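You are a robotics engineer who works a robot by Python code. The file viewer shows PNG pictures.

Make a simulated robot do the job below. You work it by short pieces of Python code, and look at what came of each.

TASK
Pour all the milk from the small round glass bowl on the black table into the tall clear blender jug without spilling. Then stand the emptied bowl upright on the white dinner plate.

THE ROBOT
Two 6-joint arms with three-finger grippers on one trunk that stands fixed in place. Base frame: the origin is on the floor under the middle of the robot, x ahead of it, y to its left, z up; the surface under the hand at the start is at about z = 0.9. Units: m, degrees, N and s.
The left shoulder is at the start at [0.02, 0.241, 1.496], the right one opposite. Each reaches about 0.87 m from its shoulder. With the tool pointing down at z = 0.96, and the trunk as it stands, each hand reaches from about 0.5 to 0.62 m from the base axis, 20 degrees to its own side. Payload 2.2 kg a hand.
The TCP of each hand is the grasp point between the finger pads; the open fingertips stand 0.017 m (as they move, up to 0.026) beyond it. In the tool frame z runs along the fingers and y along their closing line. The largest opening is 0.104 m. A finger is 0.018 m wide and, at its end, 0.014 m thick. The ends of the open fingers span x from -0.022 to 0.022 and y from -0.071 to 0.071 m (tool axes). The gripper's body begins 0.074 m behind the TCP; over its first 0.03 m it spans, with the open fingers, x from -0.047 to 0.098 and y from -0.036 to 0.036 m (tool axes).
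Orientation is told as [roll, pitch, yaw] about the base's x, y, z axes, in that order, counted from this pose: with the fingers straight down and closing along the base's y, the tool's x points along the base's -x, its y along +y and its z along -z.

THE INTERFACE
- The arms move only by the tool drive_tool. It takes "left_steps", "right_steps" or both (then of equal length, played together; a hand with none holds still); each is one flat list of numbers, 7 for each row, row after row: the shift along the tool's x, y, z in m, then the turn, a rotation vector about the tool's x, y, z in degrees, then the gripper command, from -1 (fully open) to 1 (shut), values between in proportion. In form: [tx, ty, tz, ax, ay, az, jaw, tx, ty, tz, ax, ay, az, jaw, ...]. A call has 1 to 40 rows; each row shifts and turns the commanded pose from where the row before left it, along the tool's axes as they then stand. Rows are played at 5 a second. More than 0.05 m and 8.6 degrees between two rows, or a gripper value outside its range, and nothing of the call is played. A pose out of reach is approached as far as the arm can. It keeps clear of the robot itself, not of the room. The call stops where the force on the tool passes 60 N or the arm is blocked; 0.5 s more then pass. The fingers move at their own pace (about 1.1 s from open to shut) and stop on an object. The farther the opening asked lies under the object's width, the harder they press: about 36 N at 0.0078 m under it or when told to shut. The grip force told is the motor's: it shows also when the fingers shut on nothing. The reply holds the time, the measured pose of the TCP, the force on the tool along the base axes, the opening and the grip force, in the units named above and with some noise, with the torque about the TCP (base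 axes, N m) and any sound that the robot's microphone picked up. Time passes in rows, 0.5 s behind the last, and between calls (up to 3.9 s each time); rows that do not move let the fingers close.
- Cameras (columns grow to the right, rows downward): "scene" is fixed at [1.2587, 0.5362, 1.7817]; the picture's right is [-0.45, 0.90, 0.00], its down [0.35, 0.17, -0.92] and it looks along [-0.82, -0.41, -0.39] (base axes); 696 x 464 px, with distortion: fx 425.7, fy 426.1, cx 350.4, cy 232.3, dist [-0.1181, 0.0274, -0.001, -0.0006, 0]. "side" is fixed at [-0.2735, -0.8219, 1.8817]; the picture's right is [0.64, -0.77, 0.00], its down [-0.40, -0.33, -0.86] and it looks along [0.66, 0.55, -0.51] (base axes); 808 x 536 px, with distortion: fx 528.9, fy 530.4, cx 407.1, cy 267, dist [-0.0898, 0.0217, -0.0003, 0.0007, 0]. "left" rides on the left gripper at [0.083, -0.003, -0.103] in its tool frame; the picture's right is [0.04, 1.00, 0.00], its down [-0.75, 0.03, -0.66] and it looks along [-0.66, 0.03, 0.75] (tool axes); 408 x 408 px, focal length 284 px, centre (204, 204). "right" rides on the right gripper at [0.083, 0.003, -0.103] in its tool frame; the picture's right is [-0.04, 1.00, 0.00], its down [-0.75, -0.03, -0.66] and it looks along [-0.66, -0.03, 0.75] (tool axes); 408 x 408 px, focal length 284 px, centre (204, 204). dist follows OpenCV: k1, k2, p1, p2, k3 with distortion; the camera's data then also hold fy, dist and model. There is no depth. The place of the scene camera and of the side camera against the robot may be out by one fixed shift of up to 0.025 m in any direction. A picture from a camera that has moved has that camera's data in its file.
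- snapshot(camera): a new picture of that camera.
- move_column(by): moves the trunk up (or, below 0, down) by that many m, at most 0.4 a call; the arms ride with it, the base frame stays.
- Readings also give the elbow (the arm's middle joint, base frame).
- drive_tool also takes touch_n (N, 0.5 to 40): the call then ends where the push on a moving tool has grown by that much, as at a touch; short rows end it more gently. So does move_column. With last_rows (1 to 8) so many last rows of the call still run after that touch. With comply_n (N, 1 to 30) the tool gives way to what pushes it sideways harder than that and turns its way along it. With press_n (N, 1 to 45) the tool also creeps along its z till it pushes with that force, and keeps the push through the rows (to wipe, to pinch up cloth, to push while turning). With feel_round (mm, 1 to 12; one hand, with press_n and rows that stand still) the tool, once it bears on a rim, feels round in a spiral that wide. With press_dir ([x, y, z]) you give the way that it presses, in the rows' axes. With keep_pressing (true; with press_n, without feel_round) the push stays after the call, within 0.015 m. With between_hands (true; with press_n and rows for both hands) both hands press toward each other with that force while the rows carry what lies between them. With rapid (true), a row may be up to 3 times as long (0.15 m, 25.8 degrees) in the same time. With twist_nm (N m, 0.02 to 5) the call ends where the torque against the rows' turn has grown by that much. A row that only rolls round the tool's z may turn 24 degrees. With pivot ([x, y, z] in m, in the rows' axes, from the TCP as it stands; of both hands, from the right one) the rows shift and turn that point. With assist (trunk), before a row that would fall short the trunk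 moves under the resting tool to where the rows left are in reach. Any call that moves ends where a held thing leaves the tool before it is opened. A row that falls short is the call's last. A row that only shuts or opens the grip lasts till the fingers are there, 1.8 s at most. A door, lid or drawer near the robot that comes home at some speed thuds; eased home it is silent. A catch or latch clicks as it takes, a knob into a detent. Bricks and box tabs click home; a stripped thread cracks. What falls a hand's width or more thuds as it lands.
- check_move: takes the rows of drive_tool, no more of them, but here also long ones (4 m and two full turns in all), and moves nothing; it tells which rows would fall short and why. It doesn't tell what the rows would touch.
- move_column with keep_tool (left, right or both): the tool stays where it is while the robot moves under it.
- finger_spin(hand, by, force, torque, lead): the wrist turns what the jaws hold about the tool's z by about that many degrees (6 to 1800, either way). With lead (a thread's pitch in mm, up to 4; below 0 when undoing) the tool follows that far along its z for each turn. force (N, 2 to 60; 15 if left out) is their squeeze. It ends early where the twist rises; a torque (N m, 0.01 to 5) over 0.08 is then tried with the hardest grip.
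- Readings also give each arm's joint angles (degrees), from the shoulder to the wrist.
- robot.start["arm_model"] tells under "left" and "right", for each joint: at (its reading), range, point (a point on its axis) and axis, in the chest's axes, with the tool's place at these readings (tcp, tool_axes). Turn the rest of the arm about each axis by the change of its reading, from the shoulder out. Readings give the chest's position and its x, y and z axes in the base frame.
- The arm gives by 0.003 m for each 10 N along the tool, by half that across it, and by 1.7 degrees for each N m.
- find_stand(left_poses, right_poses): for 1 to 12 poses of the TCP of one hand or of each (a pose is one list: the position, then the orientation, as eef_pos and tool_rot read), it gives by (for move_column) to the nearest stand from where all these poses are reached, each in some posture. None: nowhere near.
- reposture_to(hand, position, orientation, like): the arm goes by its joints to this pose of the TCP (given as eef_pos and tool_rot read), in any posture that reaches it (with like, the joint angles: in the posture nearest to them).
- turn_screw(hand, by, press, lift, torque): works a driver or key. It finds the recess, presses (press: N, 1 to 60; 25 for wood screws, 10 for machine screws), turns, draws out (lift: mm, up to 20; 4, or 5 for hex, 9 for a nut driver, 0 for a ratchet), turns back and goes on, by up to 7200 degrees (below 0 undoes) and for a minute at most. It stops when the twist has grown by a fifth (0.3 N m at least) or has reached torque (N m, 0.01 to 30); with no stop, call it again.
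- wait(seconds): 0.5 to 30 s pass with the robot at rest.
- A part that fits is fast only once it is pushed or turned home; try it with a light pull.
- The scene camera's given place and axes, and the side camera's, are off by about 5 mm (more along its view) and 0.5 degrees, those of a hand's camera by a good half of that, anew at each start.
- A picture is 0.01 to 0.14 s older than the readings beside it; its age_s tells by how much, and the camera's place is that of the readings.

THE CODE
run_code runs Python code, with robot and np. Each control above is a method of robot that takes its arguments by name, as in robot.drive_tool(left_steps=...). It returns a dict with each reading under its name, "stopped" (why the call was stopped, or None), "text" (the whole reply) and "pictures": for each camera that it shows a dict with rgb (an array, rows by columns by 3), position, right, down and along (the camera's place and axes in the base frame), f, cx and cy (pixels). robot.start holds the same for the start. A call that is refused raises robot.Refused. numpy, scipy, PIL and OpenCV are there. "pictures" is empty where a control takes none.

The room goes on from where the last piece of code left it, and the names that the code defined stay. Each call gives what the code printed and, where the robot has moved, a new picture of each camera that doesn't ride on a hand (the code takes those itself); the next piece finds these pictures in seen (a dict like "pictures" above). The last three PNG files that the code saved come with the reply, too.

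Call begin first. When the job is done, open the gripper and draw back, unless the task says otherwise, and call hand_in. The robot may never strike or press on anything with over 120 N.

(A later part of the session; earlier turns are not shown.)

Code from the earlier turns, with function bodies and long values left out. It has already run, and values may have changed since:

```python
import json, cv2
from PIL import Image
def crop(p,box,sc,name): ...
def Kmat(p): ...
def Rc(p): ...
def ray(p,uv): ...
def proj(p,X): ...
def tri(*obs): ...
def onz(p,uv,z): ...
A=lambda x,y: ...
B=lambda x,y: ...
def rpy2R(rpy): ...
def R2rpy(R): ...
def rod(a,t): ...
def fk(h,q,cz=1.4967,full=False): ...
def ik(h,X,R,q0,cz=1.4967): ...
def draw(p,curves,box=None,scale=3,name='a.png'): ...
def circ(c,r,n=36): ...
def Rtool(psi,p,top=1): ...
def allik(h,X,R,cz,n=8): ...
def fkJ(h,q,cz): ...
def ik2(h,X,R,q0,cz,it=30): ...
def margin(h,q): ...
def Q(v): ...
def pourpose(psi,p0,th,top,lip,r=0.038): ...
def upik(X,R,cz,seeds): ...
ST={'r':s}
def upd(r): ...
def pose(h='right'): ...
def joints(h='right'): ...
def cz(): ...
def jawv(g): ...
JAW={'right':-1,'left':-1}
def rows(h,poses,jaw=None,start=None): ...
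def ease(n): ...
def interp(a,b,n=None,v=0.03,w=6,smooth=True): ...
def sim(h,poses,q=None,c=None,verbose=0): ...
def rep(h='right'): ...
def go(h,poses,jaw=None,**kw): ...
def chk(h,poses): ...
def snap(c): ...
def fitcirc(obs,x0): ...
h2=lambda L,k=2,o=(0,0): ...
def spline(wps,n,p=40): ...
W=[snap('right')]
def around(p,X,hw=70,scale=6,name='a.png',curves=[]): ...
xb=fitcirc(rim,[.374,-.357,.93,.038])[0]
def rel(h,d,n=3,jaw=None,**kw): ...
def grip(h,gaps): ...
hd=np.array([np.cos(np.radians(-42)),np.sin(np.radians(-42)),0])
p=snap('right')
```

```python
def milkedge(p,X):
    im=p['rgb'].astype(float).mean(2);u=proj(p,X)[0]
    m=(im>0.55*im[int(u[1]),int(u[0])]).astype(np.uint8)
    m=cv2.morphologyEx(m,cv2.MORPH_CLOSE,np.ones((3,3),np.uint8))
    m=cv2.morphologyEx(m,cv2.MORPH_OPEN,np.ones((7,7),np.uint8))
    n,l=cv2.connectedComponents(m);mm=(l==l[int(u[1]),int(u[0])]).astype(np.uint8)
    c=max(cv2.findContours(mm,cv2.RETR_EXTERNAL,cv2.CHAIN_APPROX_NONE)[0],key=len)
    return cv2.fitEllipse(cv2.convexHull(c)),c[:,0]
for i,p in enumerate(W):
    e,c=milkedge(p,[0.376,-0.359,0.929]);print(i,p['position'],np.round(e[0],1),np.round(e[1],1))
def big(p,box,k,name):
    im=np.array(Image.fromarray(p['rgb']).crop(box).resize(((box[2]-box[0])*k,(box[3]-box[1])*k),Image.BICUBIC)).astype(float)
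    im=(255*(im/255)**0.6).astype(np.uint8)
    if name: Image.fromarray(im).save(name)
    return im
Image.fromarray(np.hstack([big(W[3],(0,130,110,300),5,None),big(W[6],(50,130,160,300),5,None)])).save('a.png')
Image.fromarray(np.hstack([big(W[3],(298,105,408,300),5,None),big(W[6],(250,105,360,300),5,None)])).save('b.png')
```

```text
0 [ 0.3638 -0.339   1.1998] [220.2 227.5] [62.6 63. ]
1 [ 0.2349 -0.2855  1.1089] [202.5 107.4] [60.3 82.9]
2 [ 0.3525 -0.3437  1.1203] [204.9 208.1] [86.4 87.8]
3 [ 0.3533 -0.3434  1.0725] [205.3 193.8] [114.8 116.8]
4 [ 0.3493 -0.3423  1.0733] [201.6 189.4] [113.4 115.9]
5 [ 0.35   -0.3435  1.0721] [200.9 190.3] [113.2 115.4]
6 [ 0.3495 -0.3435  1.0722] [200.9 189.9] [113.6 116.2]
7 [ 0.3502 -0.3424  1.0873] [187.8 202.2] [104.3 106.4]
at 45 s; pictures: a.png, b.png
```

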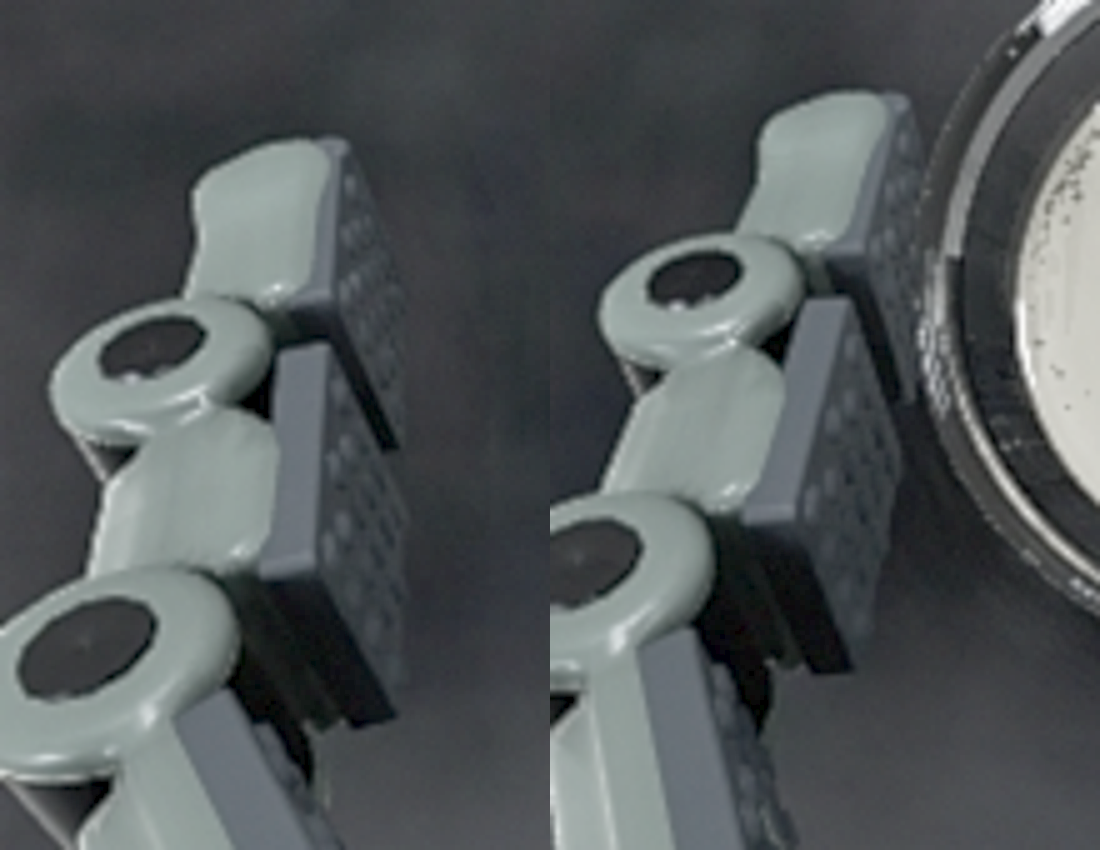

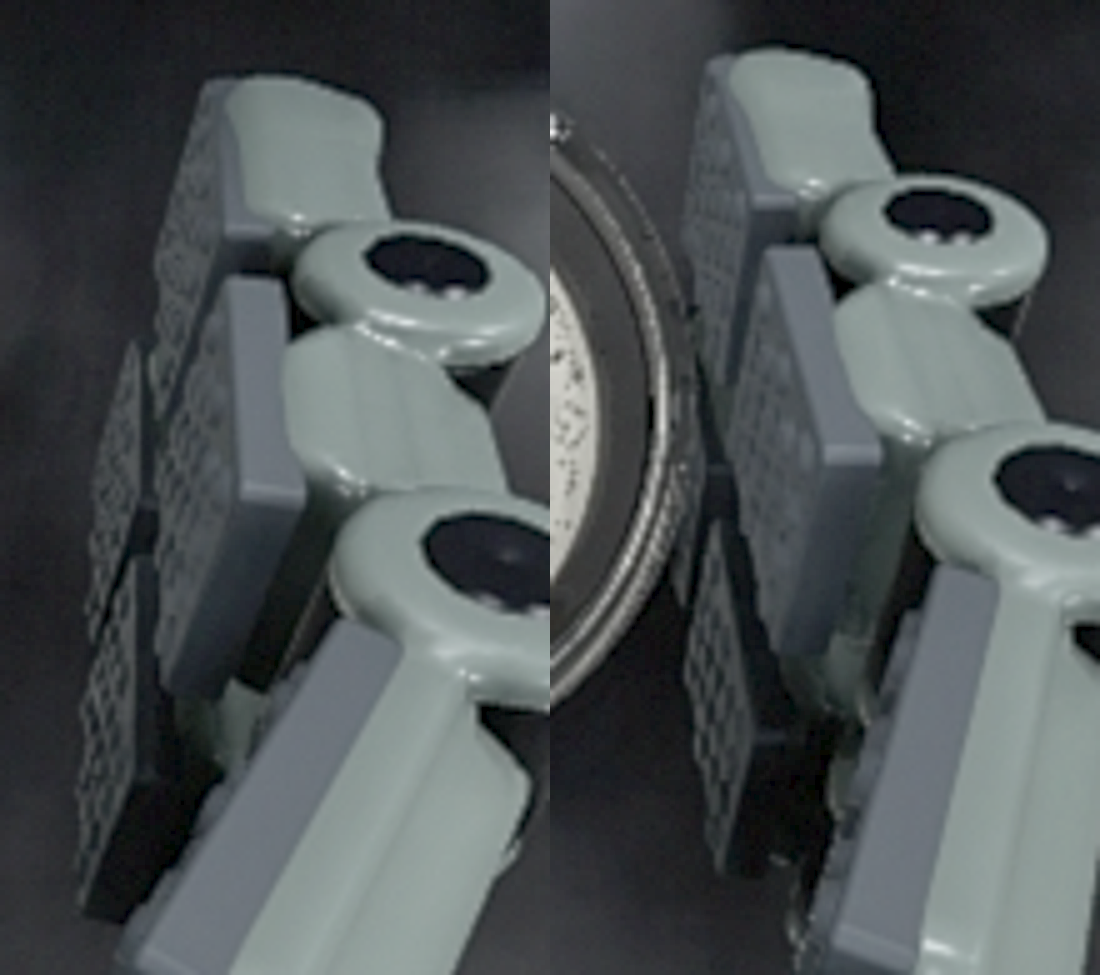

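```python
X,R=pose();p=W[7]
camT={'position':R.T@(p['position']-X),'right':R.T@p['right'],'down':R.T@p['down'],'along':R.T@p['along'],'f':p['f'],'cx':204.,'cy':204.}
print(camT)
camT['position']=np.array([0.083,0.003,-0.103])
def onx(uv,x):
    o,v=ray(camT,uv);return o+v*(x-o[0])/v[0]
def c5(x,y,o): return ((x+.5)/5-.5+o[0],(y+.5)/5-.5+o[1])
print('thumb open')
for nm,uv,x in [('toptip',(345,143),.009),('topbase',(332,305),.009),('botbase',(400,450),-.009),('mid toptip',(330,348),.009),('mid topbase',(318,570),.009),('mid botbase',(397,715),-.009)]: print(nm,onx(c5(*uv,(0,130)),x))
print('thumb closed')
for nm,uv,x in [('toptip',(357,98),.009),('topbase',(315,255),.009),('botbase',(362,402),-.009),('mid toptip',(297,300),.009),('mid topbase',(252,520),.009),('mid botbase',(302,670),-.009)]: print(nm,onx(c5(*uv,(50,130)),x))
print('fingers open')
for nm,uv,x in [('toptip',(208,82),.022),('topbase',(224,232),.022),('botbase',(160,420),.004),('mid topbase',(242,495),.022),('mid botbase',(165,685),.004),('low mid topbase',(135,775),-.004),('low mid botbase',(82,912),-.022)]: print(nm,onx(c5(*uv,(298,105)),x))
print('fingers closed')
for nm,uv,x in [('toptip',(160,60),.022),('topbase',(200,203),.022),('botbase',(170,390),.004),('mid topbase',(275,455),.022),('mid botbase',(228,648),.004),('low mid topbase',(203,740),-.004),('low mid botbase',(175,870),-.022)]: print(nm,onx(c5(*uv,(250,105)),x))
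```

```text
{'position': array([ 0.0829,  0.0034, -0.1044]), 'right': array([-0.039 ,  0.9992,  0.0013]), 'down': array([-0.7538, -0.0287, -0.6564]), 'along': array([-0.6559, -0.0265,  0.7545]), 'f': 283.7, 'cx': 204.0, 'cy': 204.0}
thumb open
toptip [ 0.009  -0.0686  0.0204]
topbase [ 0.009  -0.0599 -0.0064]
botbase [-0.009  -0.0601 -0.0059]
mid toptip [ 0.009  -0.0579 -0.0123]
mid topbase [ 0.009  -0.0495 -0.0369]
mid botbase [-0.009  -0.0501 -0.0363]
thumb closed
toptip [ 0.009  -0.0435  0.0277]
topbase [ 0.009  -0.0411 -0.0001]
botbase [-0.009  -0.041   0.0001]
mid toptip [ 0.009  -0.041  -0.0066]
mid topbase [ 0.009  -0.0377 -0.0326]
mid botbase [-0.009  -0.0387 -0.0323]
fingers open
toptip [0.022  0.0646 0.0243]
topbase [ 0.022   0.0563 -0.0027]
botbase [ 0.004   0.0552 -0.0042]
mid topbase [ 0.022   0.0458 -0.0346]
mid botbase [ 0.004   0.0455 -0.0347]
low mid topbase [-0.004   0.0446 -0.0366]
low mid botbase [-0.022   0.0445 -0.0367]
fingers closed
toptip [0.022  0.0389 0.0314]
topbase [0.022  0.0365 0.0033]
botbase [0.004  0.0362 0.0012]
mid topbase [ 0.022  0.034 -0.03 ]
mid botbase [ 0.004   0.0338 -0.0307]
low mid topbase [-0.004   0.0327 -0.0329]
low mid botbase [-0.022   0.0333 -0.0323]
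at 45 s; pictures: none, as the robot has not moved
```

```python
rel('right',[0,0,0.03],n=8)
grip('right',[0.074,0.074])
W.append(snap('right'))
rel('right',-0.085*hd,n=10)
W.append(snap('right'))
rel('right',[0,0,-0.04],n=8)
W.append(snap('right'))
upd(robot.wait(seconds=1));rep()
X,R=pose();d=R.T@np.array([0,0,-0.0015])
upd(robot.drive_tool(right_steps=[float(d[0]),float(d[1]),float(d[2]),0,0,0,JAW['right']]*20,touch_n=2.5));rep()
upd(robot.wait(seconds=1));rep()
W.append(snap('right'))
draw(W[8],[],None,2.3,'a.png');draw(W[-1],[],None,2.3,'b.png');
```

```text
right t 46.0 pos [0.373, -0.357, 0.9568] rot [-0.5, 49.8, 137.7] F [0.2, 0.7, 0.0] T [0.01, -0.02, -0.03] gap 0.0626 gf 0.0 q [-16.1, 1.2, 0.0, 90.5, -46.2, -43.6, -111.6] stopped stopped in row 2 (right hand): the held thing left the tool; the commanded pose is now the measured one
   ["right joints allow a turn about the tool's z of: [280.0, -60.0]", 'stopped in row 2 (right hand): the held thing left the tool; the commanded pose is now the measured one']
right t 46.8 pos [0.3727, -0.3564, 0.9566] rot [-0.5, 49.8, 137.7] F [0.0, -0.5, -0.8] T [0.01, -0.03, 0.01] gap 0.0739 gf 0.1 q [-16.1, 1.2, 0.0, 90.4, -46.3, -43.6, -111.5] stopped None
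   ["right joints allow a turn about the tool's z of: [280.0, -60.0]"]
right t 49.6 pos [0.3087, -0.2997, 0.9554] rot [-0.4, 49.9, 137.7] F [-0.2, -0.2, 0.1] T [-0.01, -0.02, 0.02] gap 0.0739 gf 0.1 q [-26.0, -8.3, 0.0, 96.3, -58.4, -40.2, -107.8] stopped None
   ["right joints allow a turn about the tool's z of: [280.0, -60.0]"]
right t 51.4 pos [0.3086, -0.3011, 0.929] rot [3.4, 50.9, 140.7] F [-4.4, -4.7, 33.6] T [-1.25, 0.97, -0.09] gap 0.0764 gf 7.1 q [-22.8, -7.9, 0.0, 88.1, -65.7, -39.6, -100.9] stopped None
   ["right joints allow a turn about the tool's z of: [270.0, -70.0]"]
right t 52.4 pos [0.3087, -0.3011, 0.9286] rot [4.1, 50.8, 141.3] F [-4.4, -5.3, 32.9] T [-1.25, 0.99, -0.09] gap 0.0764 gf 7.6 q [-22.8, -7.9, 0.0, 88.0, -65.7, -39.9, -101.2] stopped None
right t 53.3 pos [0.3109, -0.3017, 0.9295] rot [5.7, 51.0, 142.4] F [-0.4, 0.5, 5.3] T [-0.18, 0.19, -0.01] gap 0.0743 gf 0.2 q [-22.6, -8.3, 0.0, 87.9, -66.7, -40.5, -101.5] stopped stopped in row 2 (right hand): the force on the tool changed by as much as was asked; the commanded pose now lies on the row's line, as far along as the tool got
   ["right joints allow a turn about the tool's z of: [270.0, -70.0]", "stopped in row 2 (right hand): the force on the tool changed by as much as was asked; the commanded pose now lies on the row's line, as far along as the tool got"]
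right t 54.3 pos [0.3108, -0.3019, 0.9297] rot [4.9, 51.0, 141.9] F [-1.6, 0.8, 6.4] T [-0.18, 0.19, -0.05] gap 0.0743 gf 0.8 q [-22.7, -8.2, 0.0, 88.0, -66.5, -40.3, -101.3] stopped None
at 54 s; pictures: scene, side, a.png, b.png
```

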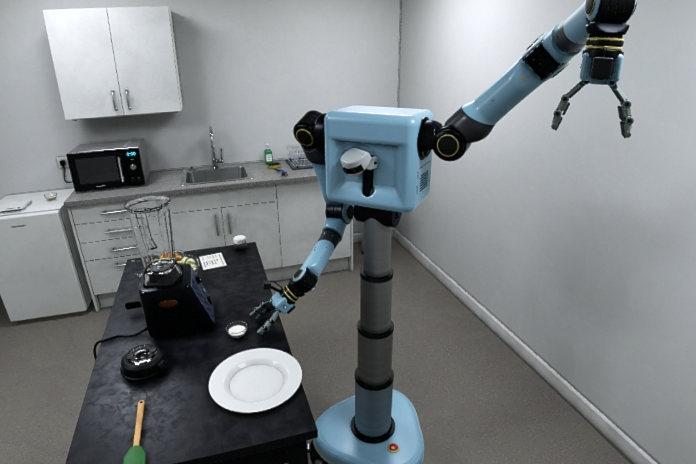

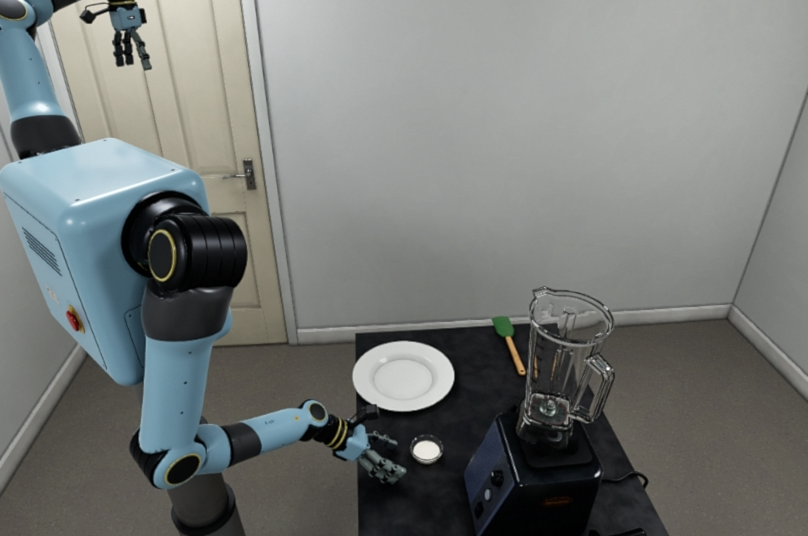

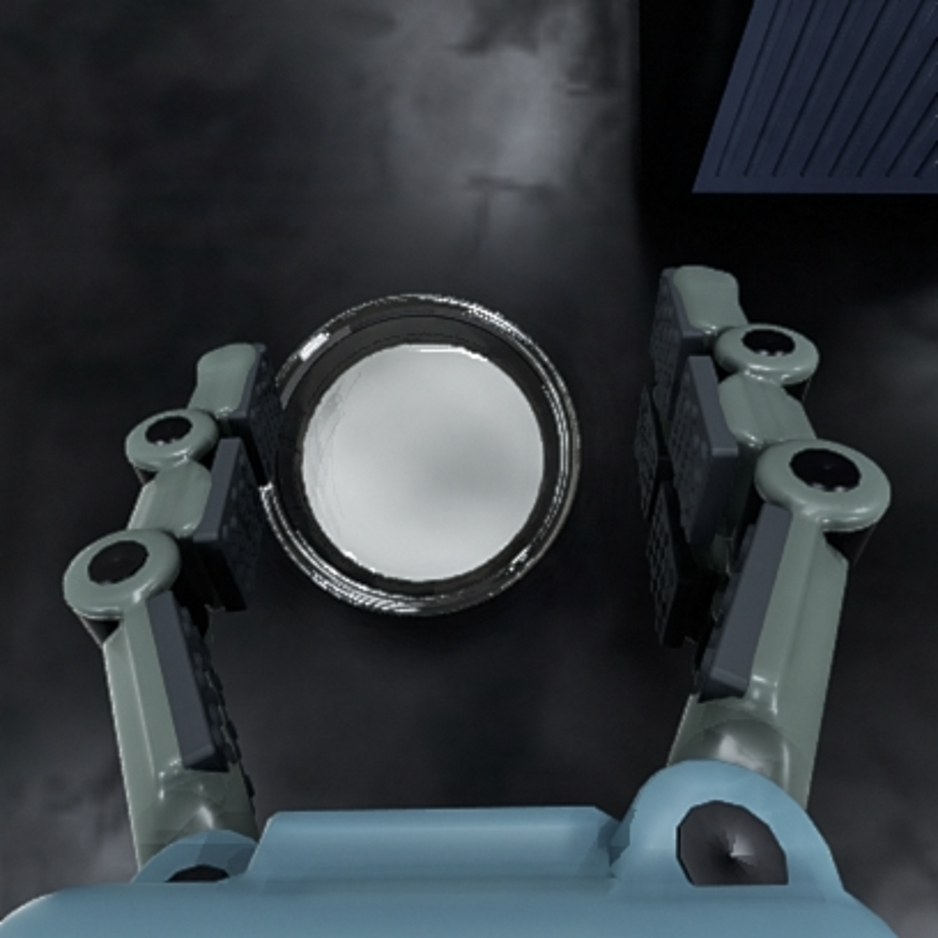

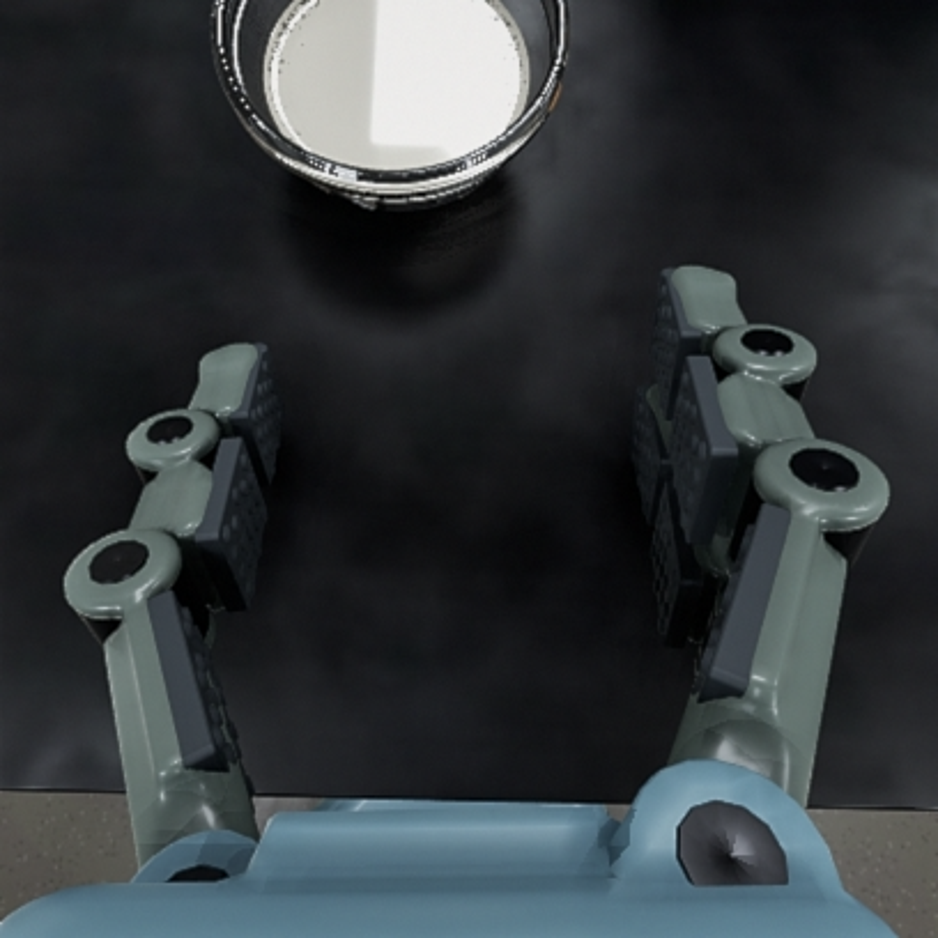

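```python
_go,_rel=go,rel
class Halt(Exception): pass
def go(h,poses,jaw=None,ok=False,**kw):
    r=_go(h,poses,jaw,**kw)
    if r['stopped'] and not ok: raise Halt(r['stopped'])
    return r
def rel(h,d,n=3,jaw=None,ok=False,**kw):
    _rel(h,d,n,jaw,**kw)
    if ST['r']['stopped'] and not ok: raise Halt(ST['r']['stopped'])
rel('right',[0,0,0.04],n=8)
go('right',interp(pose(),(np.array([0.315,-0.30,0.975]),Rtool(-42,40)),n=6),jaw=jawv(0.096))
upd(robot.wait(seconds=1));rep()
U=[snap('right')]
go('right',interp(pose(),(np.array([0.378,-0.352,0.985]),Rtool(-42,40)),n=10))
upd(robot.wait(seconds=1));rep()
U.append(snap('right'))
for i,p in enumerate(W+U):
    if i in (10,11): continue
    e,c=milkedge(p,[0.379,-0.354,0.925]);print(i,p['position'],np.round(e[0],1),np.round(e[1],1),onz(p,e[0],0.925))
draw(U[0],[],None,2.3,'a.png');draw(U[1],[],None,2.3,'b.png');
```

```text
right t 55.6 pos [0.3108, -0.3037, 0.9504] rot [4.3, 50.7, 141.4] F [-0.2, -0.7, -0.1] T [0.01, -0.01, 0.04] gap 0.0739 gf 0.1 q [-24.5, -8.5, 0.0, 93.5, -62.5, -41.3, -106.4] stopped None
   ["right hand out of reach, approached as far as the arm can: row 5 (row 5: the arm would meet the robot's body; short by 0.006 m and 0.0 degrees)", "right joints allow a turn about the tool's z of: [280.0, -60.0]"]
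right t 56.3 pos [0.3111, -0.3036, 0.9495] rot [4.3, 50.7, 141.5] F [0.9, 0.2, 0.4] T [-0.01, 0.01, -0.01] gap 0.096 gf 0.0 q [-24.5, -8.6, 0.0, 93.6, -62.4, -41.4, -106.6] stopped None
   ["right hand out of reach, approached as far as the arm can: row 2 (row 2: the arm would meet the robot's body; short by 0.005 m and 1.0 degrees)", "right joints allow a turn about the tool's z of: [280.0, 0.0]"]
right t 57.3 pos [0.3111, -0.3036, 0.9494] rot [4.3, 50.7, 141.4] F [1.1, -0.6, -0.3] T [0.02, 0.03, 0.0] gap 0.096 gf 0.0 q [-24.5, -8.6, 0.0, 93.6, -62.5, -41.3, -106.6] stopped None
right t 59.6 pos [0.3777, -0.3521, 0.9859] rot [-0.2, 49.8, 138.1] F [0.6, 0.4, 0.3] T [-0.01, -0.01, 0.0] gap 0.096 gf 0.1 q [-16.9, 0.5, 0.0, 96.6, -43.1, -47.5, -117.0] stopped None
   ["right joints allow a turn about the tool's z of: [290.0, -50.0]"]
right t 60.6 pos [0.3778, -0.3524, 0.9861] rot [-0.2, 49.8, 138.1] F [-0.4, -0.3, 0.7] T [-0.03, -0.01, -0.03] gap 0.096 gf 0.1 q [-16.9, 0.6, 0.0, 96.6, -43.1, -47.5, -117.0] stopped None
0 [ 0.3638 -0.339   1.1998] [220.2 227.5] [62.6 63. ] [ 0.3755 -0.3581  0.925 ]
1 [ 0.2349 -0.2855  1.1089] [202.5 107.4] [60.3 82.9] [ 0.3772 -0.3618  0.925 ]
2 [ 0.3525 -0.3437  1.1203] [204.9 208.1] [86.4 87.8] [ 0.3767 -0.3594  0.925 ]
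3 [ 0.3533 -0.3434  1.0725] [205.3 193.7] [114.8 116.9] [ 0.3764 -0.3598  0.925 ]
4 [ 0.3493 -0.3423  1.0733] [201.6 189.4] [113.5 115.9] [ 0.3755 -0.3591  0.925 ]
5 [ 0.35   -0.3435  1.0721] [200.9 190.3] [113.5 115.5] [ 0.3767 -0.3591  0.925 ]
6 [ 0.3495 -0.3435  1.0722] [201.  189.9] [113.7 116.3] [ 0.3763 -0.3593  0.925 ]
7 [ 0.3502 -0.3424  1.0873] [187.8 202.2] [104.3 106.4] [ 0.3801 -0.3496  0.925 ]
8 [ 0.3506 -0.342   1.0871] [183.5 200.4] [103.4 106. ] [ 0.3829 -0.3481  0.925 ]
9 [ 0.2871 -0.2861  1.0854] [182.5  59.8] [ 92.7 107.8] [ 0.3848 -0.3519  0.925 ]
12 [ 0.2908 -0.2813  1.0802] [174.7  63.7] [ 96.5 102. ] [ 0.3838 -0.3481  0.925 ]
13 [ 0.3543 -0.3394  1.1166] [196.7 207.6] [88.4 89.7] [ 0.382  -0.3498  0.925 ]
at 61 s; pictures: scene, side, a.png, b.png
```

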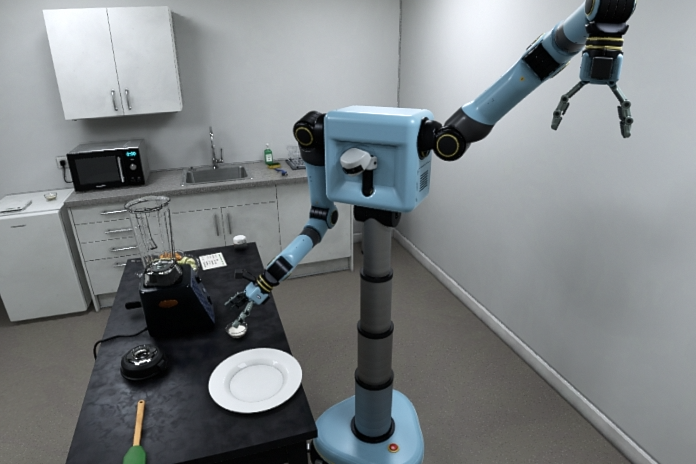

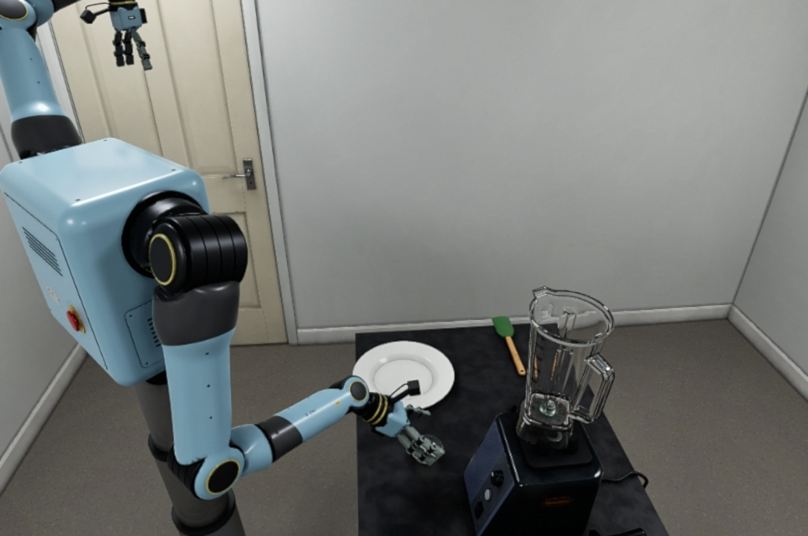

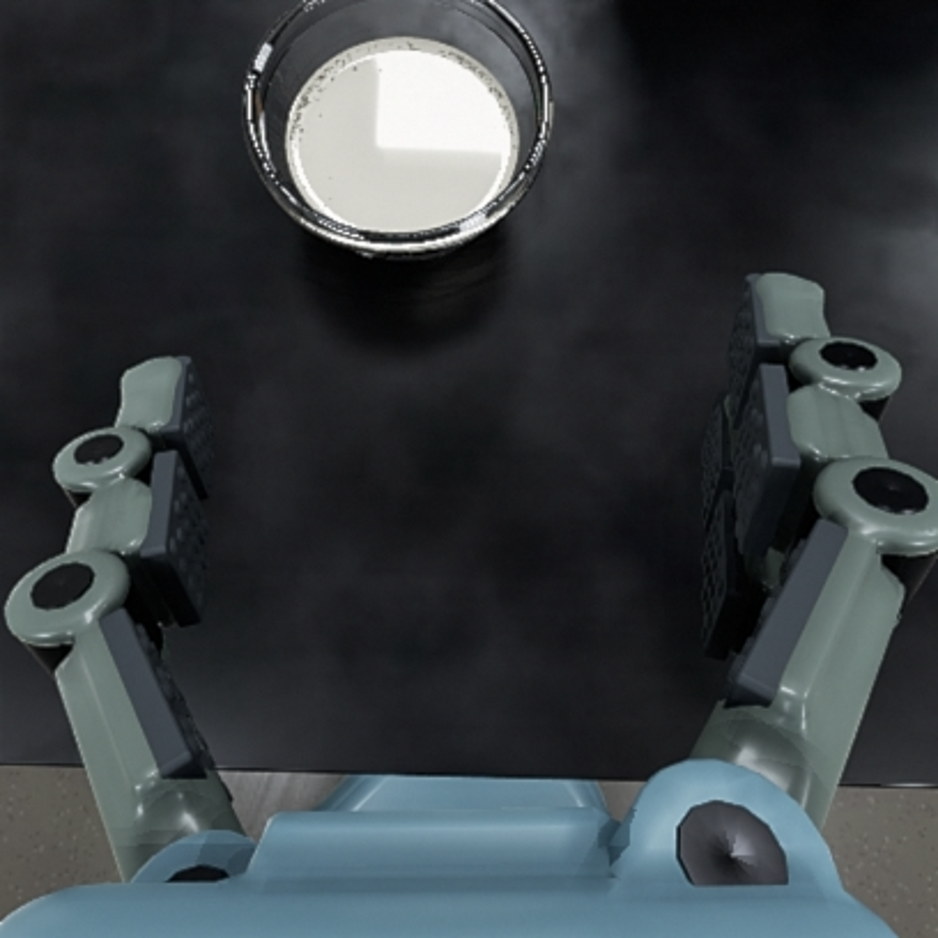

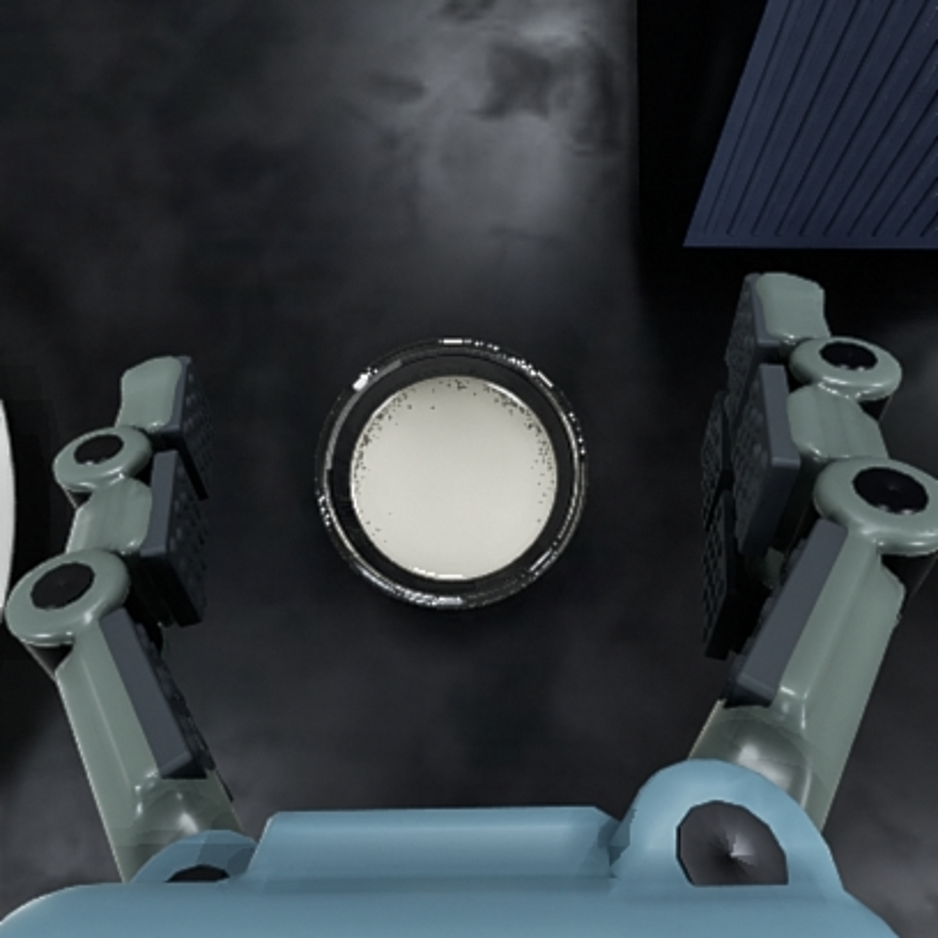

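```python
Bxy=np.array([0.3825,-0.3500])
G=np.r_[Bxy,0.9365]-0.0068*hd
print(G)
go('right',interp(pose(),(G+[0,0,0.015],Rtool(-42,40)),n=8),touch_n=3)
upd(robot.wait(seconds=.6))
go('right',interp(pose(),(G,Rtool(-42,40)),n=8),touch_n=3)
grip('right',[0.09,0.084,0.084])
upd(robot.wait(seconds=.6));rep()
p=snap('right');U.append(p);X,R=pose()
e,c=milkedge(p,np.r_[Bxy,0.925]);print(e)
draw(p,[np.array([X+R[:,1]*t for t in np.linspace(-.042,.042,15)])],None,2.3,'a.png');
```

```text
[ 0.3774 -0.3454  0.9365]
right t 62.8 pos [0.3772, -0.3439, 0.9508] rot [0.1, 50.3, 138.3] F [-0.2, -0.3, 0.7] T [-0.01, 0.0, -0.02] gap 0.096 gf 0.0 q [-15.0, -0.9, 0.0, 88.2, -50.0, -42.9, -110.0] stopped None
   ["right joints allow a turn about the tool's z of: [280.0, -60.0]"]
right t 65.2 pos [0.3769, -0.3448, 0.9368] rot [-0.1, 49.8, 137.6] F [0.2, 0.4, -0.4] T [0.02, -0.01, 0.0] gap 0.096 gf 0.1 q [-13.9, -0.7, 0.0, 84.7, -51.2, -41.9, -107.3] stopped None
   ["right joints allow a turn about the tool's z of: [280.0, -60.0]"]
right t 66.4 pos [0.3773, -0.345, 0.9359] rot [-0.1, 49.8, 137.7] F [-0.5, 0.4, -0.2] T [-0.01, 0.01, -0.02] gap 0.0839 gf 0.1 q [-13.8, -0.6, 0.0, 84.7, -51.1, -41.9, -107.4] stopped None
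   ["right joints allow a turn about the tool's z of: [280.0, -60.0]"]
right t 67.0 pos [0.3774, -0.345, 0.9359] rot [-0.1, 49.8, 137.7] F [0.1, -0.4, -0.5] T [0.02, 0.01, -0.03] gap 0.0839 gf 0.0 q [-13.8, -0.6, 0.0, 84.7, -51.1, -41.9, -107.4] stopped None
((200.26211547851562, 185.0435791015625), (117.99320983886719, 120.53484344482422), 75.70271301269531)
at 67 s; pictures: scene, side, a.png
```

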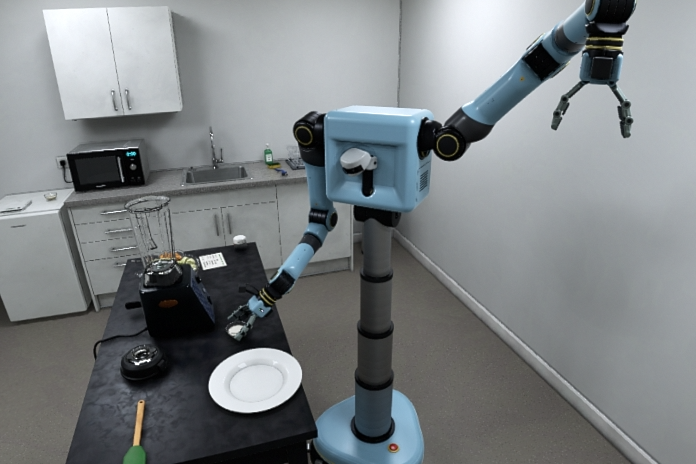

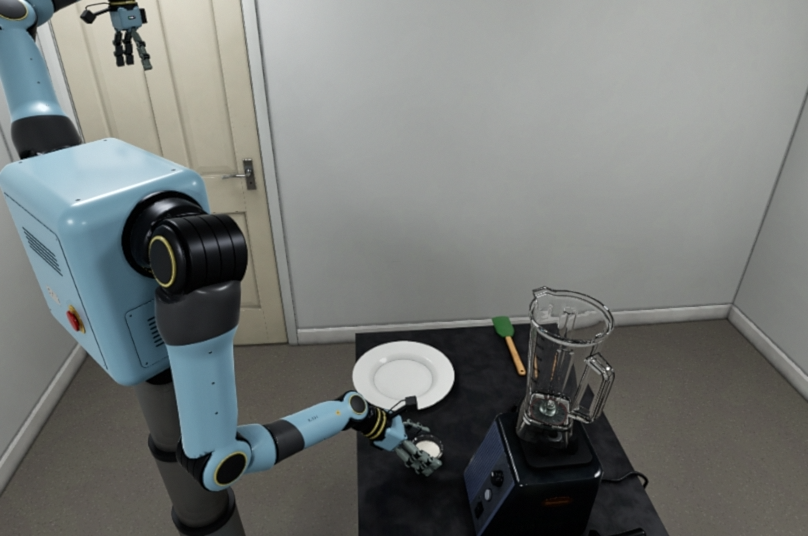

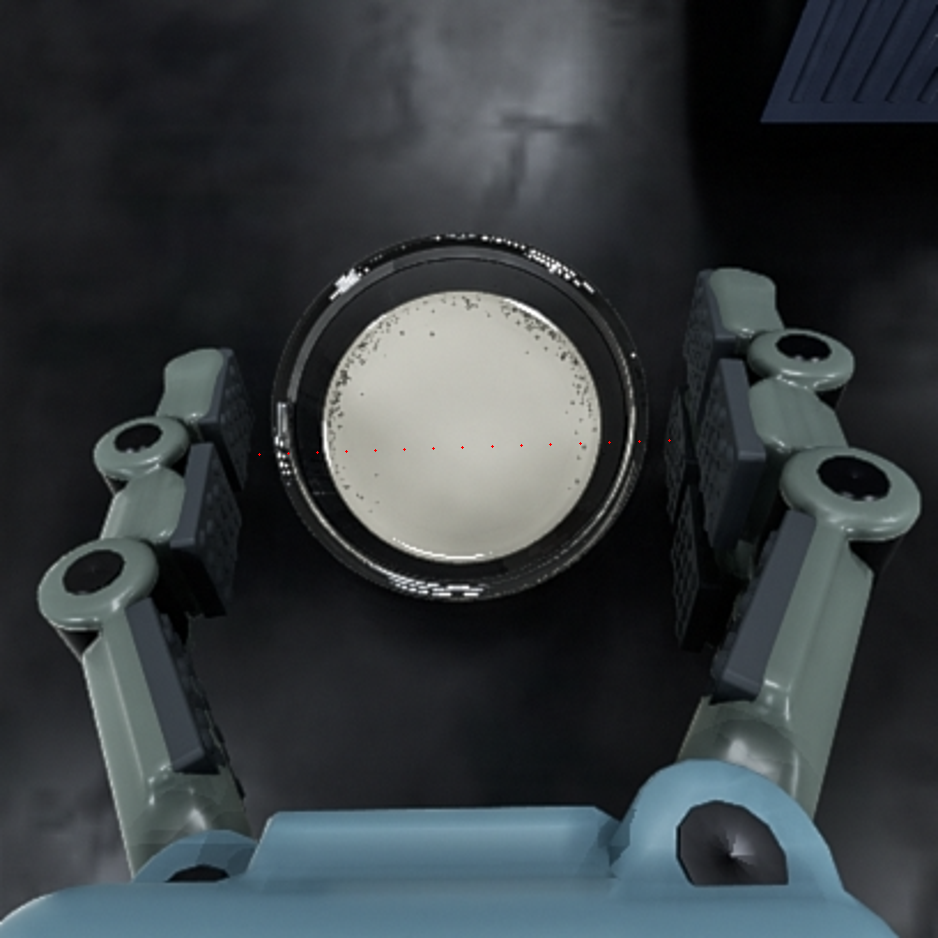

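```python
grip('right',[0.0805,0.0805,0.077,0.077,0.0735,0.0735])
grip('right',[0.070,0.070,0.070])
upd(robot.wait(seconds=1));rep()
p=snap('right');U.append(p)
Image.fromarray(np.hstack([big(W[5],(85,140,145,230),9,None),big(p,(85,140,145,230),9,None)])).save('a.png')
Image.fromarray(np.hstack([big(W[5],(255,110,315,240),8,None),big(p,(255,110,315,240),8,None)])).save('b.png')
```

```text
right t 68.5 pos [0.3772, -0.3448, 0.9358] rot [0.0, 49.8, 137.7] F [-0.9, -0.2, 0.6] T [-0.01, 0.0, -0.01] gap 0.0731 gf 0.1 q [-13.8, -0.6, 0.0, 84.7, -51.1, -41.9, -107.4] stopped None
   ["right joints allow a turn about the tool's z of: [280.0, -60.0]"]
right t 69.2 pos [0.3774, -0.3446, 0.9356] rot [0.1, 49.8, 137.6] F [-0.8, 0.1, 0.2] T [-0.03, 0.01, 0.02] gap 0.0703 gf 0.0 q [-13.7, -0.7, 0.0, 84.6, -51.2, -41.9, -107.4] stopped None
   ["right joints allow a turn about the tool's z of: [280.0, -60.0]"]
right t 70.2 pos [0.3774, -0.3446, 0.9356] rot [0.1, 49.8, 137.6] F [-0.2, -0.6, 1.3] T [-0.03, -0.02, 0.01] gap 0.0703 gf 0.7 q [-13.7, -0.7, 0.0, 84.6, -51.2, -41.9, -107.4] stopped None
at 70 s; pictures: scene, side, a.png, b.png
```

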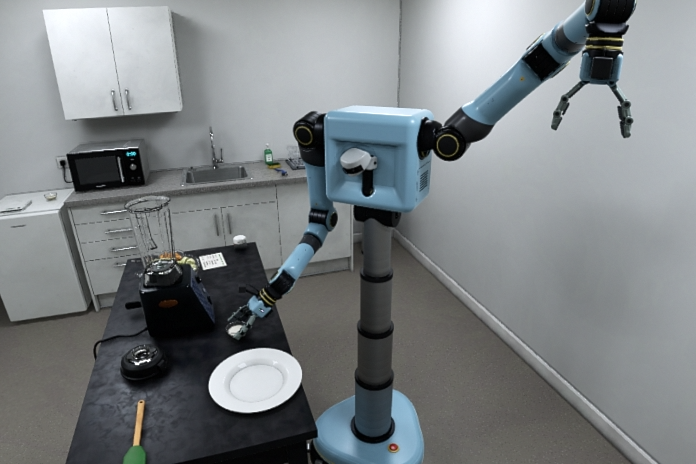

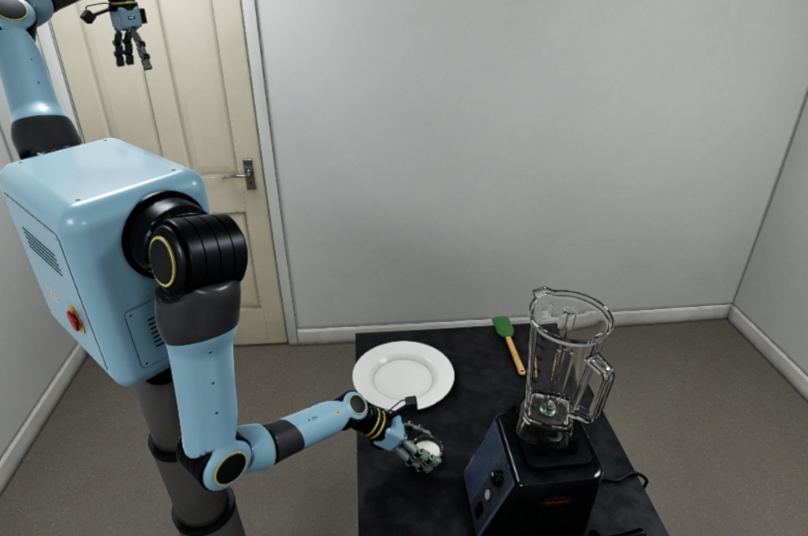

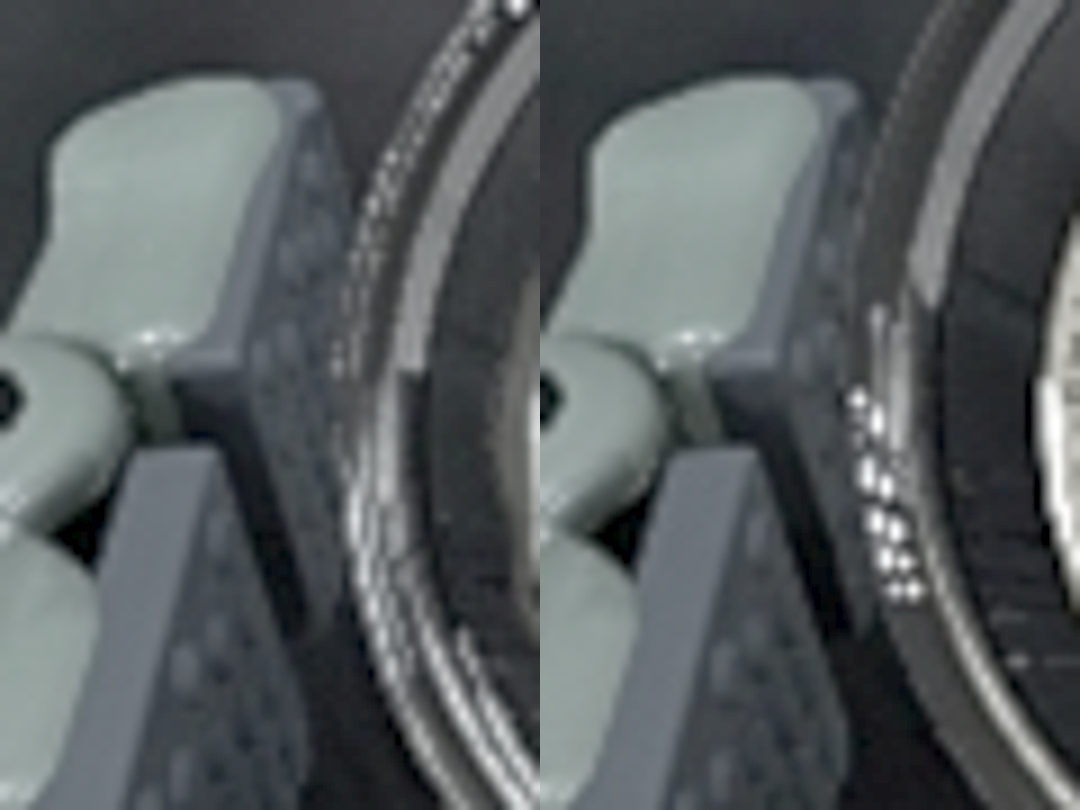

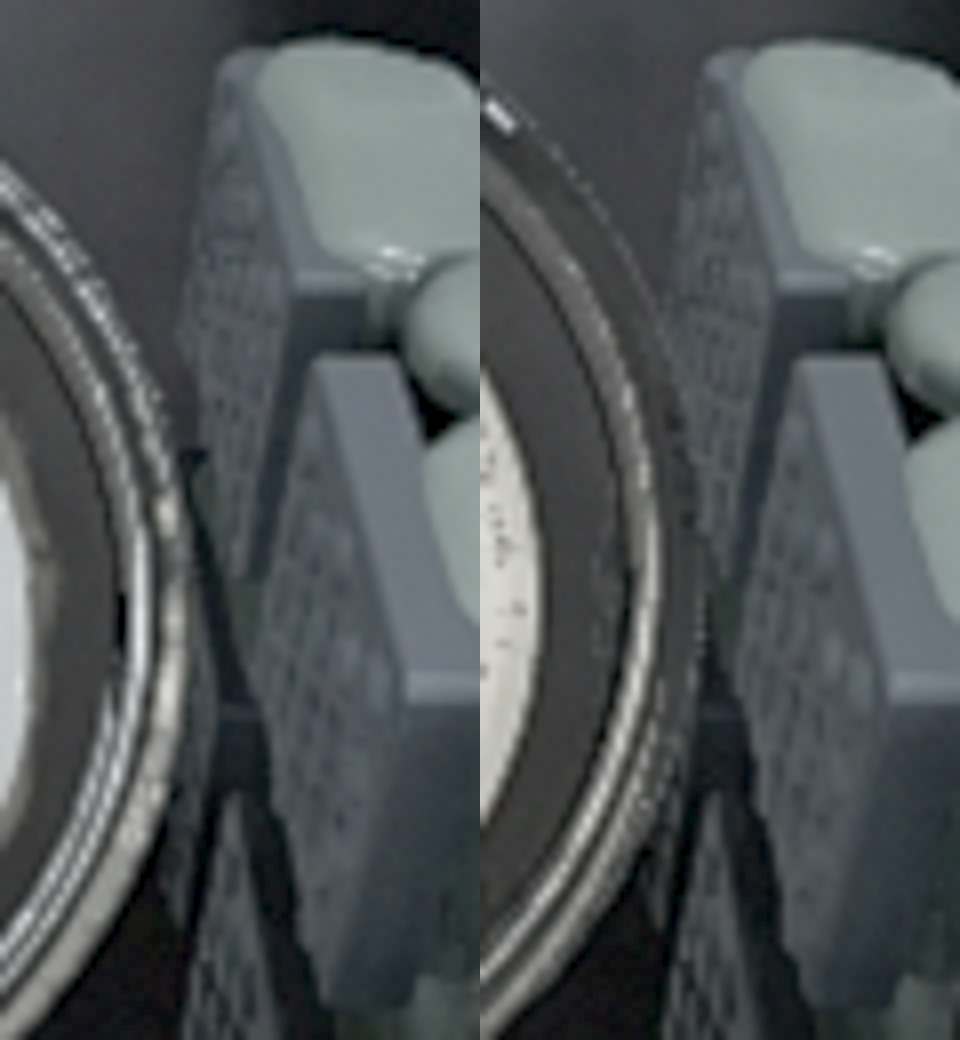

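```python
grip('right',[0.0655,0.0655,0.0655,0.0655])
upd(robot.wait(seconds=1));rep();Xg,Rg_=pose()
p=snap('right');U.append(p);print(milkedge(p,np.r_[Bxy,0.925])[0])
rel('right',[0,0,0.005],n=8)
for k in range(2):
    upd(robot.wait(seconds=2));rep()
    p=snap('right');U.append(p);print(milkedge(p,np.r_[Bxy,0.93])[0])
draw(p,[],None,2.3,'a.png');
```

```text
right t 71.4 pos [0.3774, -0.3446, 0.9356] rot [0.1, 49.8, 137.7] F [-0.9, -1.6, 0.9] T [-0.02, 0.0, 0.03] gap 0.0703 gf 18.7 q [-13.7, -0.7, 0.0, 84.6, -51.3, -42.0, -107.4] stopped None
   ["right joints allow a turn about the tool's z of: [280.0, -60.0]"]
right t 72.4 pos [0.3774, -0.3445, 0.9356] rot [0.1, 49.8, 137.7] F [-0.4, -0.1, 0.6] T [-0.03, -0.01, -0.01] gap 0.0703 gf 17.8 q [-13.7, -0.7, 0.0, 84.6, -51.3, -42.0, -107.4] stopped None
((201.0157470703125, 184.42532348632812), (118.12718200683594, 120.74152374267578), 77.05316162109375)
right t 74.1 pos [0.3773, -0.346, 0.9411] rot [0.1, 49.8, 137.7] F [0.6, -0.7, -1.0] T [-0.02, 0.01, 0.02] gap 0.0703 gf 18.7 q [-14.0, -0.7, 0.0, 85.7, -50.5, -42.5, -108.4] stopped None
   ["right joints allow a turn about the tool's z of: [280.0, -60.0]"]
right t 76.4 pos [0.3772, -0.346, 0.9409] rot [0.1, 49.8, 137.7] F [0.5, -0.6, -0.2] T [0.03, 0.04, -0.03] gap 0.0703 gf 18.3 q [-14.0, -0.7, 0.0, 85.6, -50.5, -42.5, -108.3] stopped None
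((200.97476196289062, 184.3919677734375), (118.20366668701172, 120.77595520019531), 77.82786560058594)
right t 78.4 pos [0.3772, -0.3461, 0.9409] rot [0.1, 49.8, 137.7] F [0.3, -0.3, -0.6] T [0.04, -0.01, -0.02] gap 0.0703 gf 18.4 q [-14.0, -0.7, 0.0, 85.6, -50.5, -42.5, -108.3] stopped None
((200.9822235107422, 184.38262939453125), (118.24427795410156, 120.75336456298828), 77.23784637451172)
at 78 s; pictures: scene, side, a.png
```

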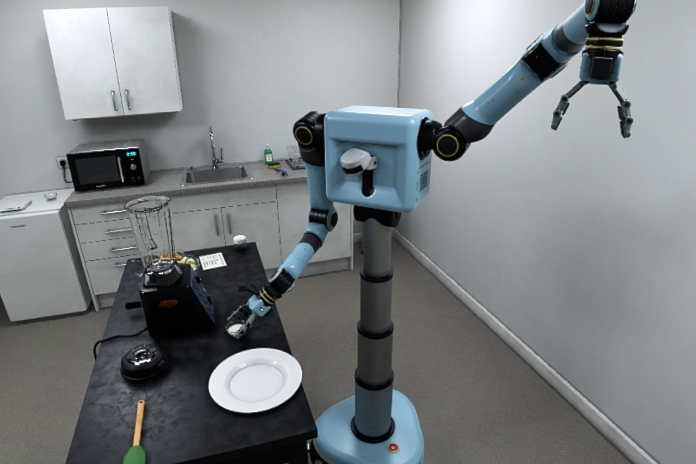

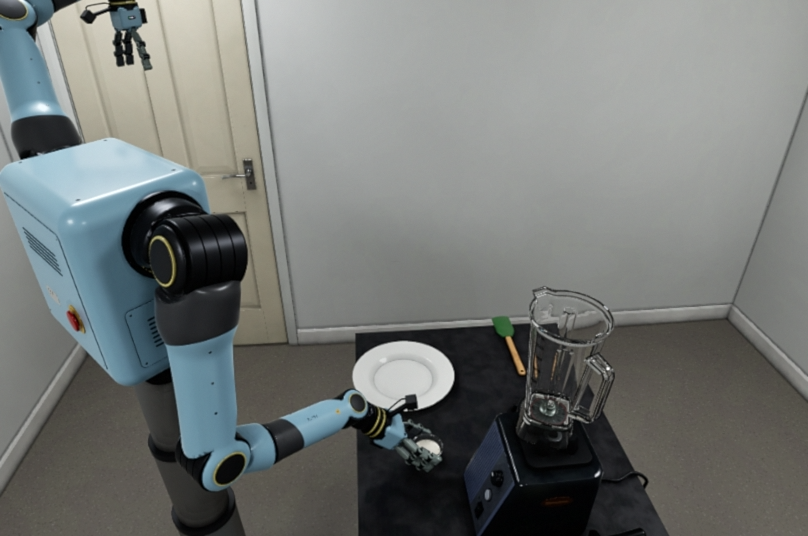

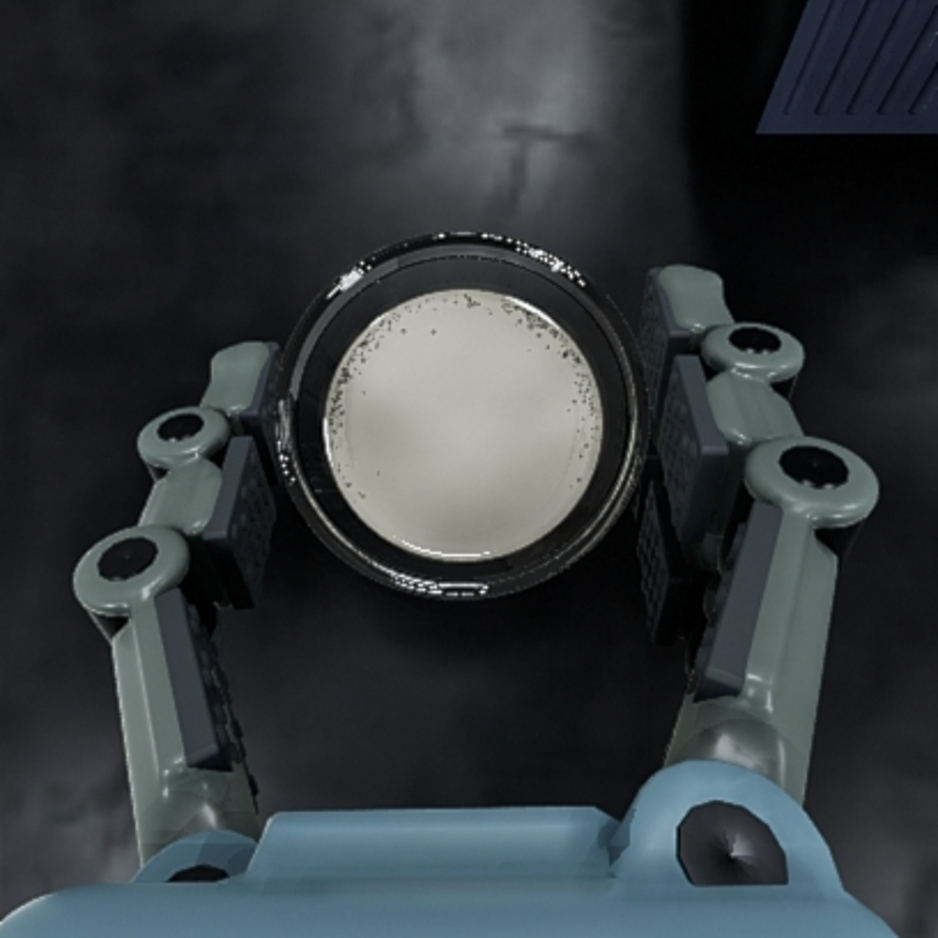

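```python
upd(robot.wait(seconds=15));rep()
p=snap('right');e=milkedge(p,pose()[0])[0];print(e)
assert abs(e[0][0]-201)<1 and abs(e[0][1]-184.4)<1 and abs(e[1][1]-120.7)<1
ps=interp(pose(),(np.array([0.385,-0.352,1.07]),Rtool(-42,40)),n=22);sim('right',ps);chk('right',ps)
go('right',ps)
upd(robot.wait(seconds=1));rep()
p=snap('right');U.append(p);print(milkedge(p,pose()[0])[0])
draw(p,[],None,2.3,'a.png');
```

```text
right t 93.4 pos [0.3772, -0.346, 0.9409] rot [0.1, 49.8, 137.7] F [-0.1, -0.4, -1.6] T [-0.01, -0.03, 0.04] gap 0.0703 gf 18.1 q [-14.0, -0.7, 0.0, 85.6, -50.5, -42.5, -108.3] stopped None
((200.9822235107422, 184.42526245117188), (118.12210083007812, 120.73942565917969), 77.11470031738281)
sim n=22 margin 22.4 err 0.0001 maxstep 1.8 end [ -17.    0.  112.  -36.  -59. -129.]
every row is in reach
right t 98.0 pos [0.3825, -0.3531, 1.0702] rot [-0.1, 50.0, 137.7] F [-0.9, -0.1, -1.1] T [0.0, 0.01, -0.02] gap 0.0703 gf 18.4 q [-17.8, 0.5, 0.0, 112.7, -36.3, -59.3, -128.7] stopped None
   ["right joints allow a turn about the tool's z of: [300.0, -40.0]"]
right t 99.3 pos [0.3826, -0.3529, 1.0699] rot [-0.1, 50.0, 137.7] F [-0.7, 0.3, -1.2] T [0.03, 0.0, -0.01] gap 0.0703 gf 18.3 q [-17.8, 0.5, 0.0, 112.6, -36.3, -59.3, -128.7] stopped None
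((201.1703338623047, 184.5281982421875), (117.82958984375, 121.12077331542969), 73.6076431274414)
at 99 s; pictures: scene, side, a.png
```

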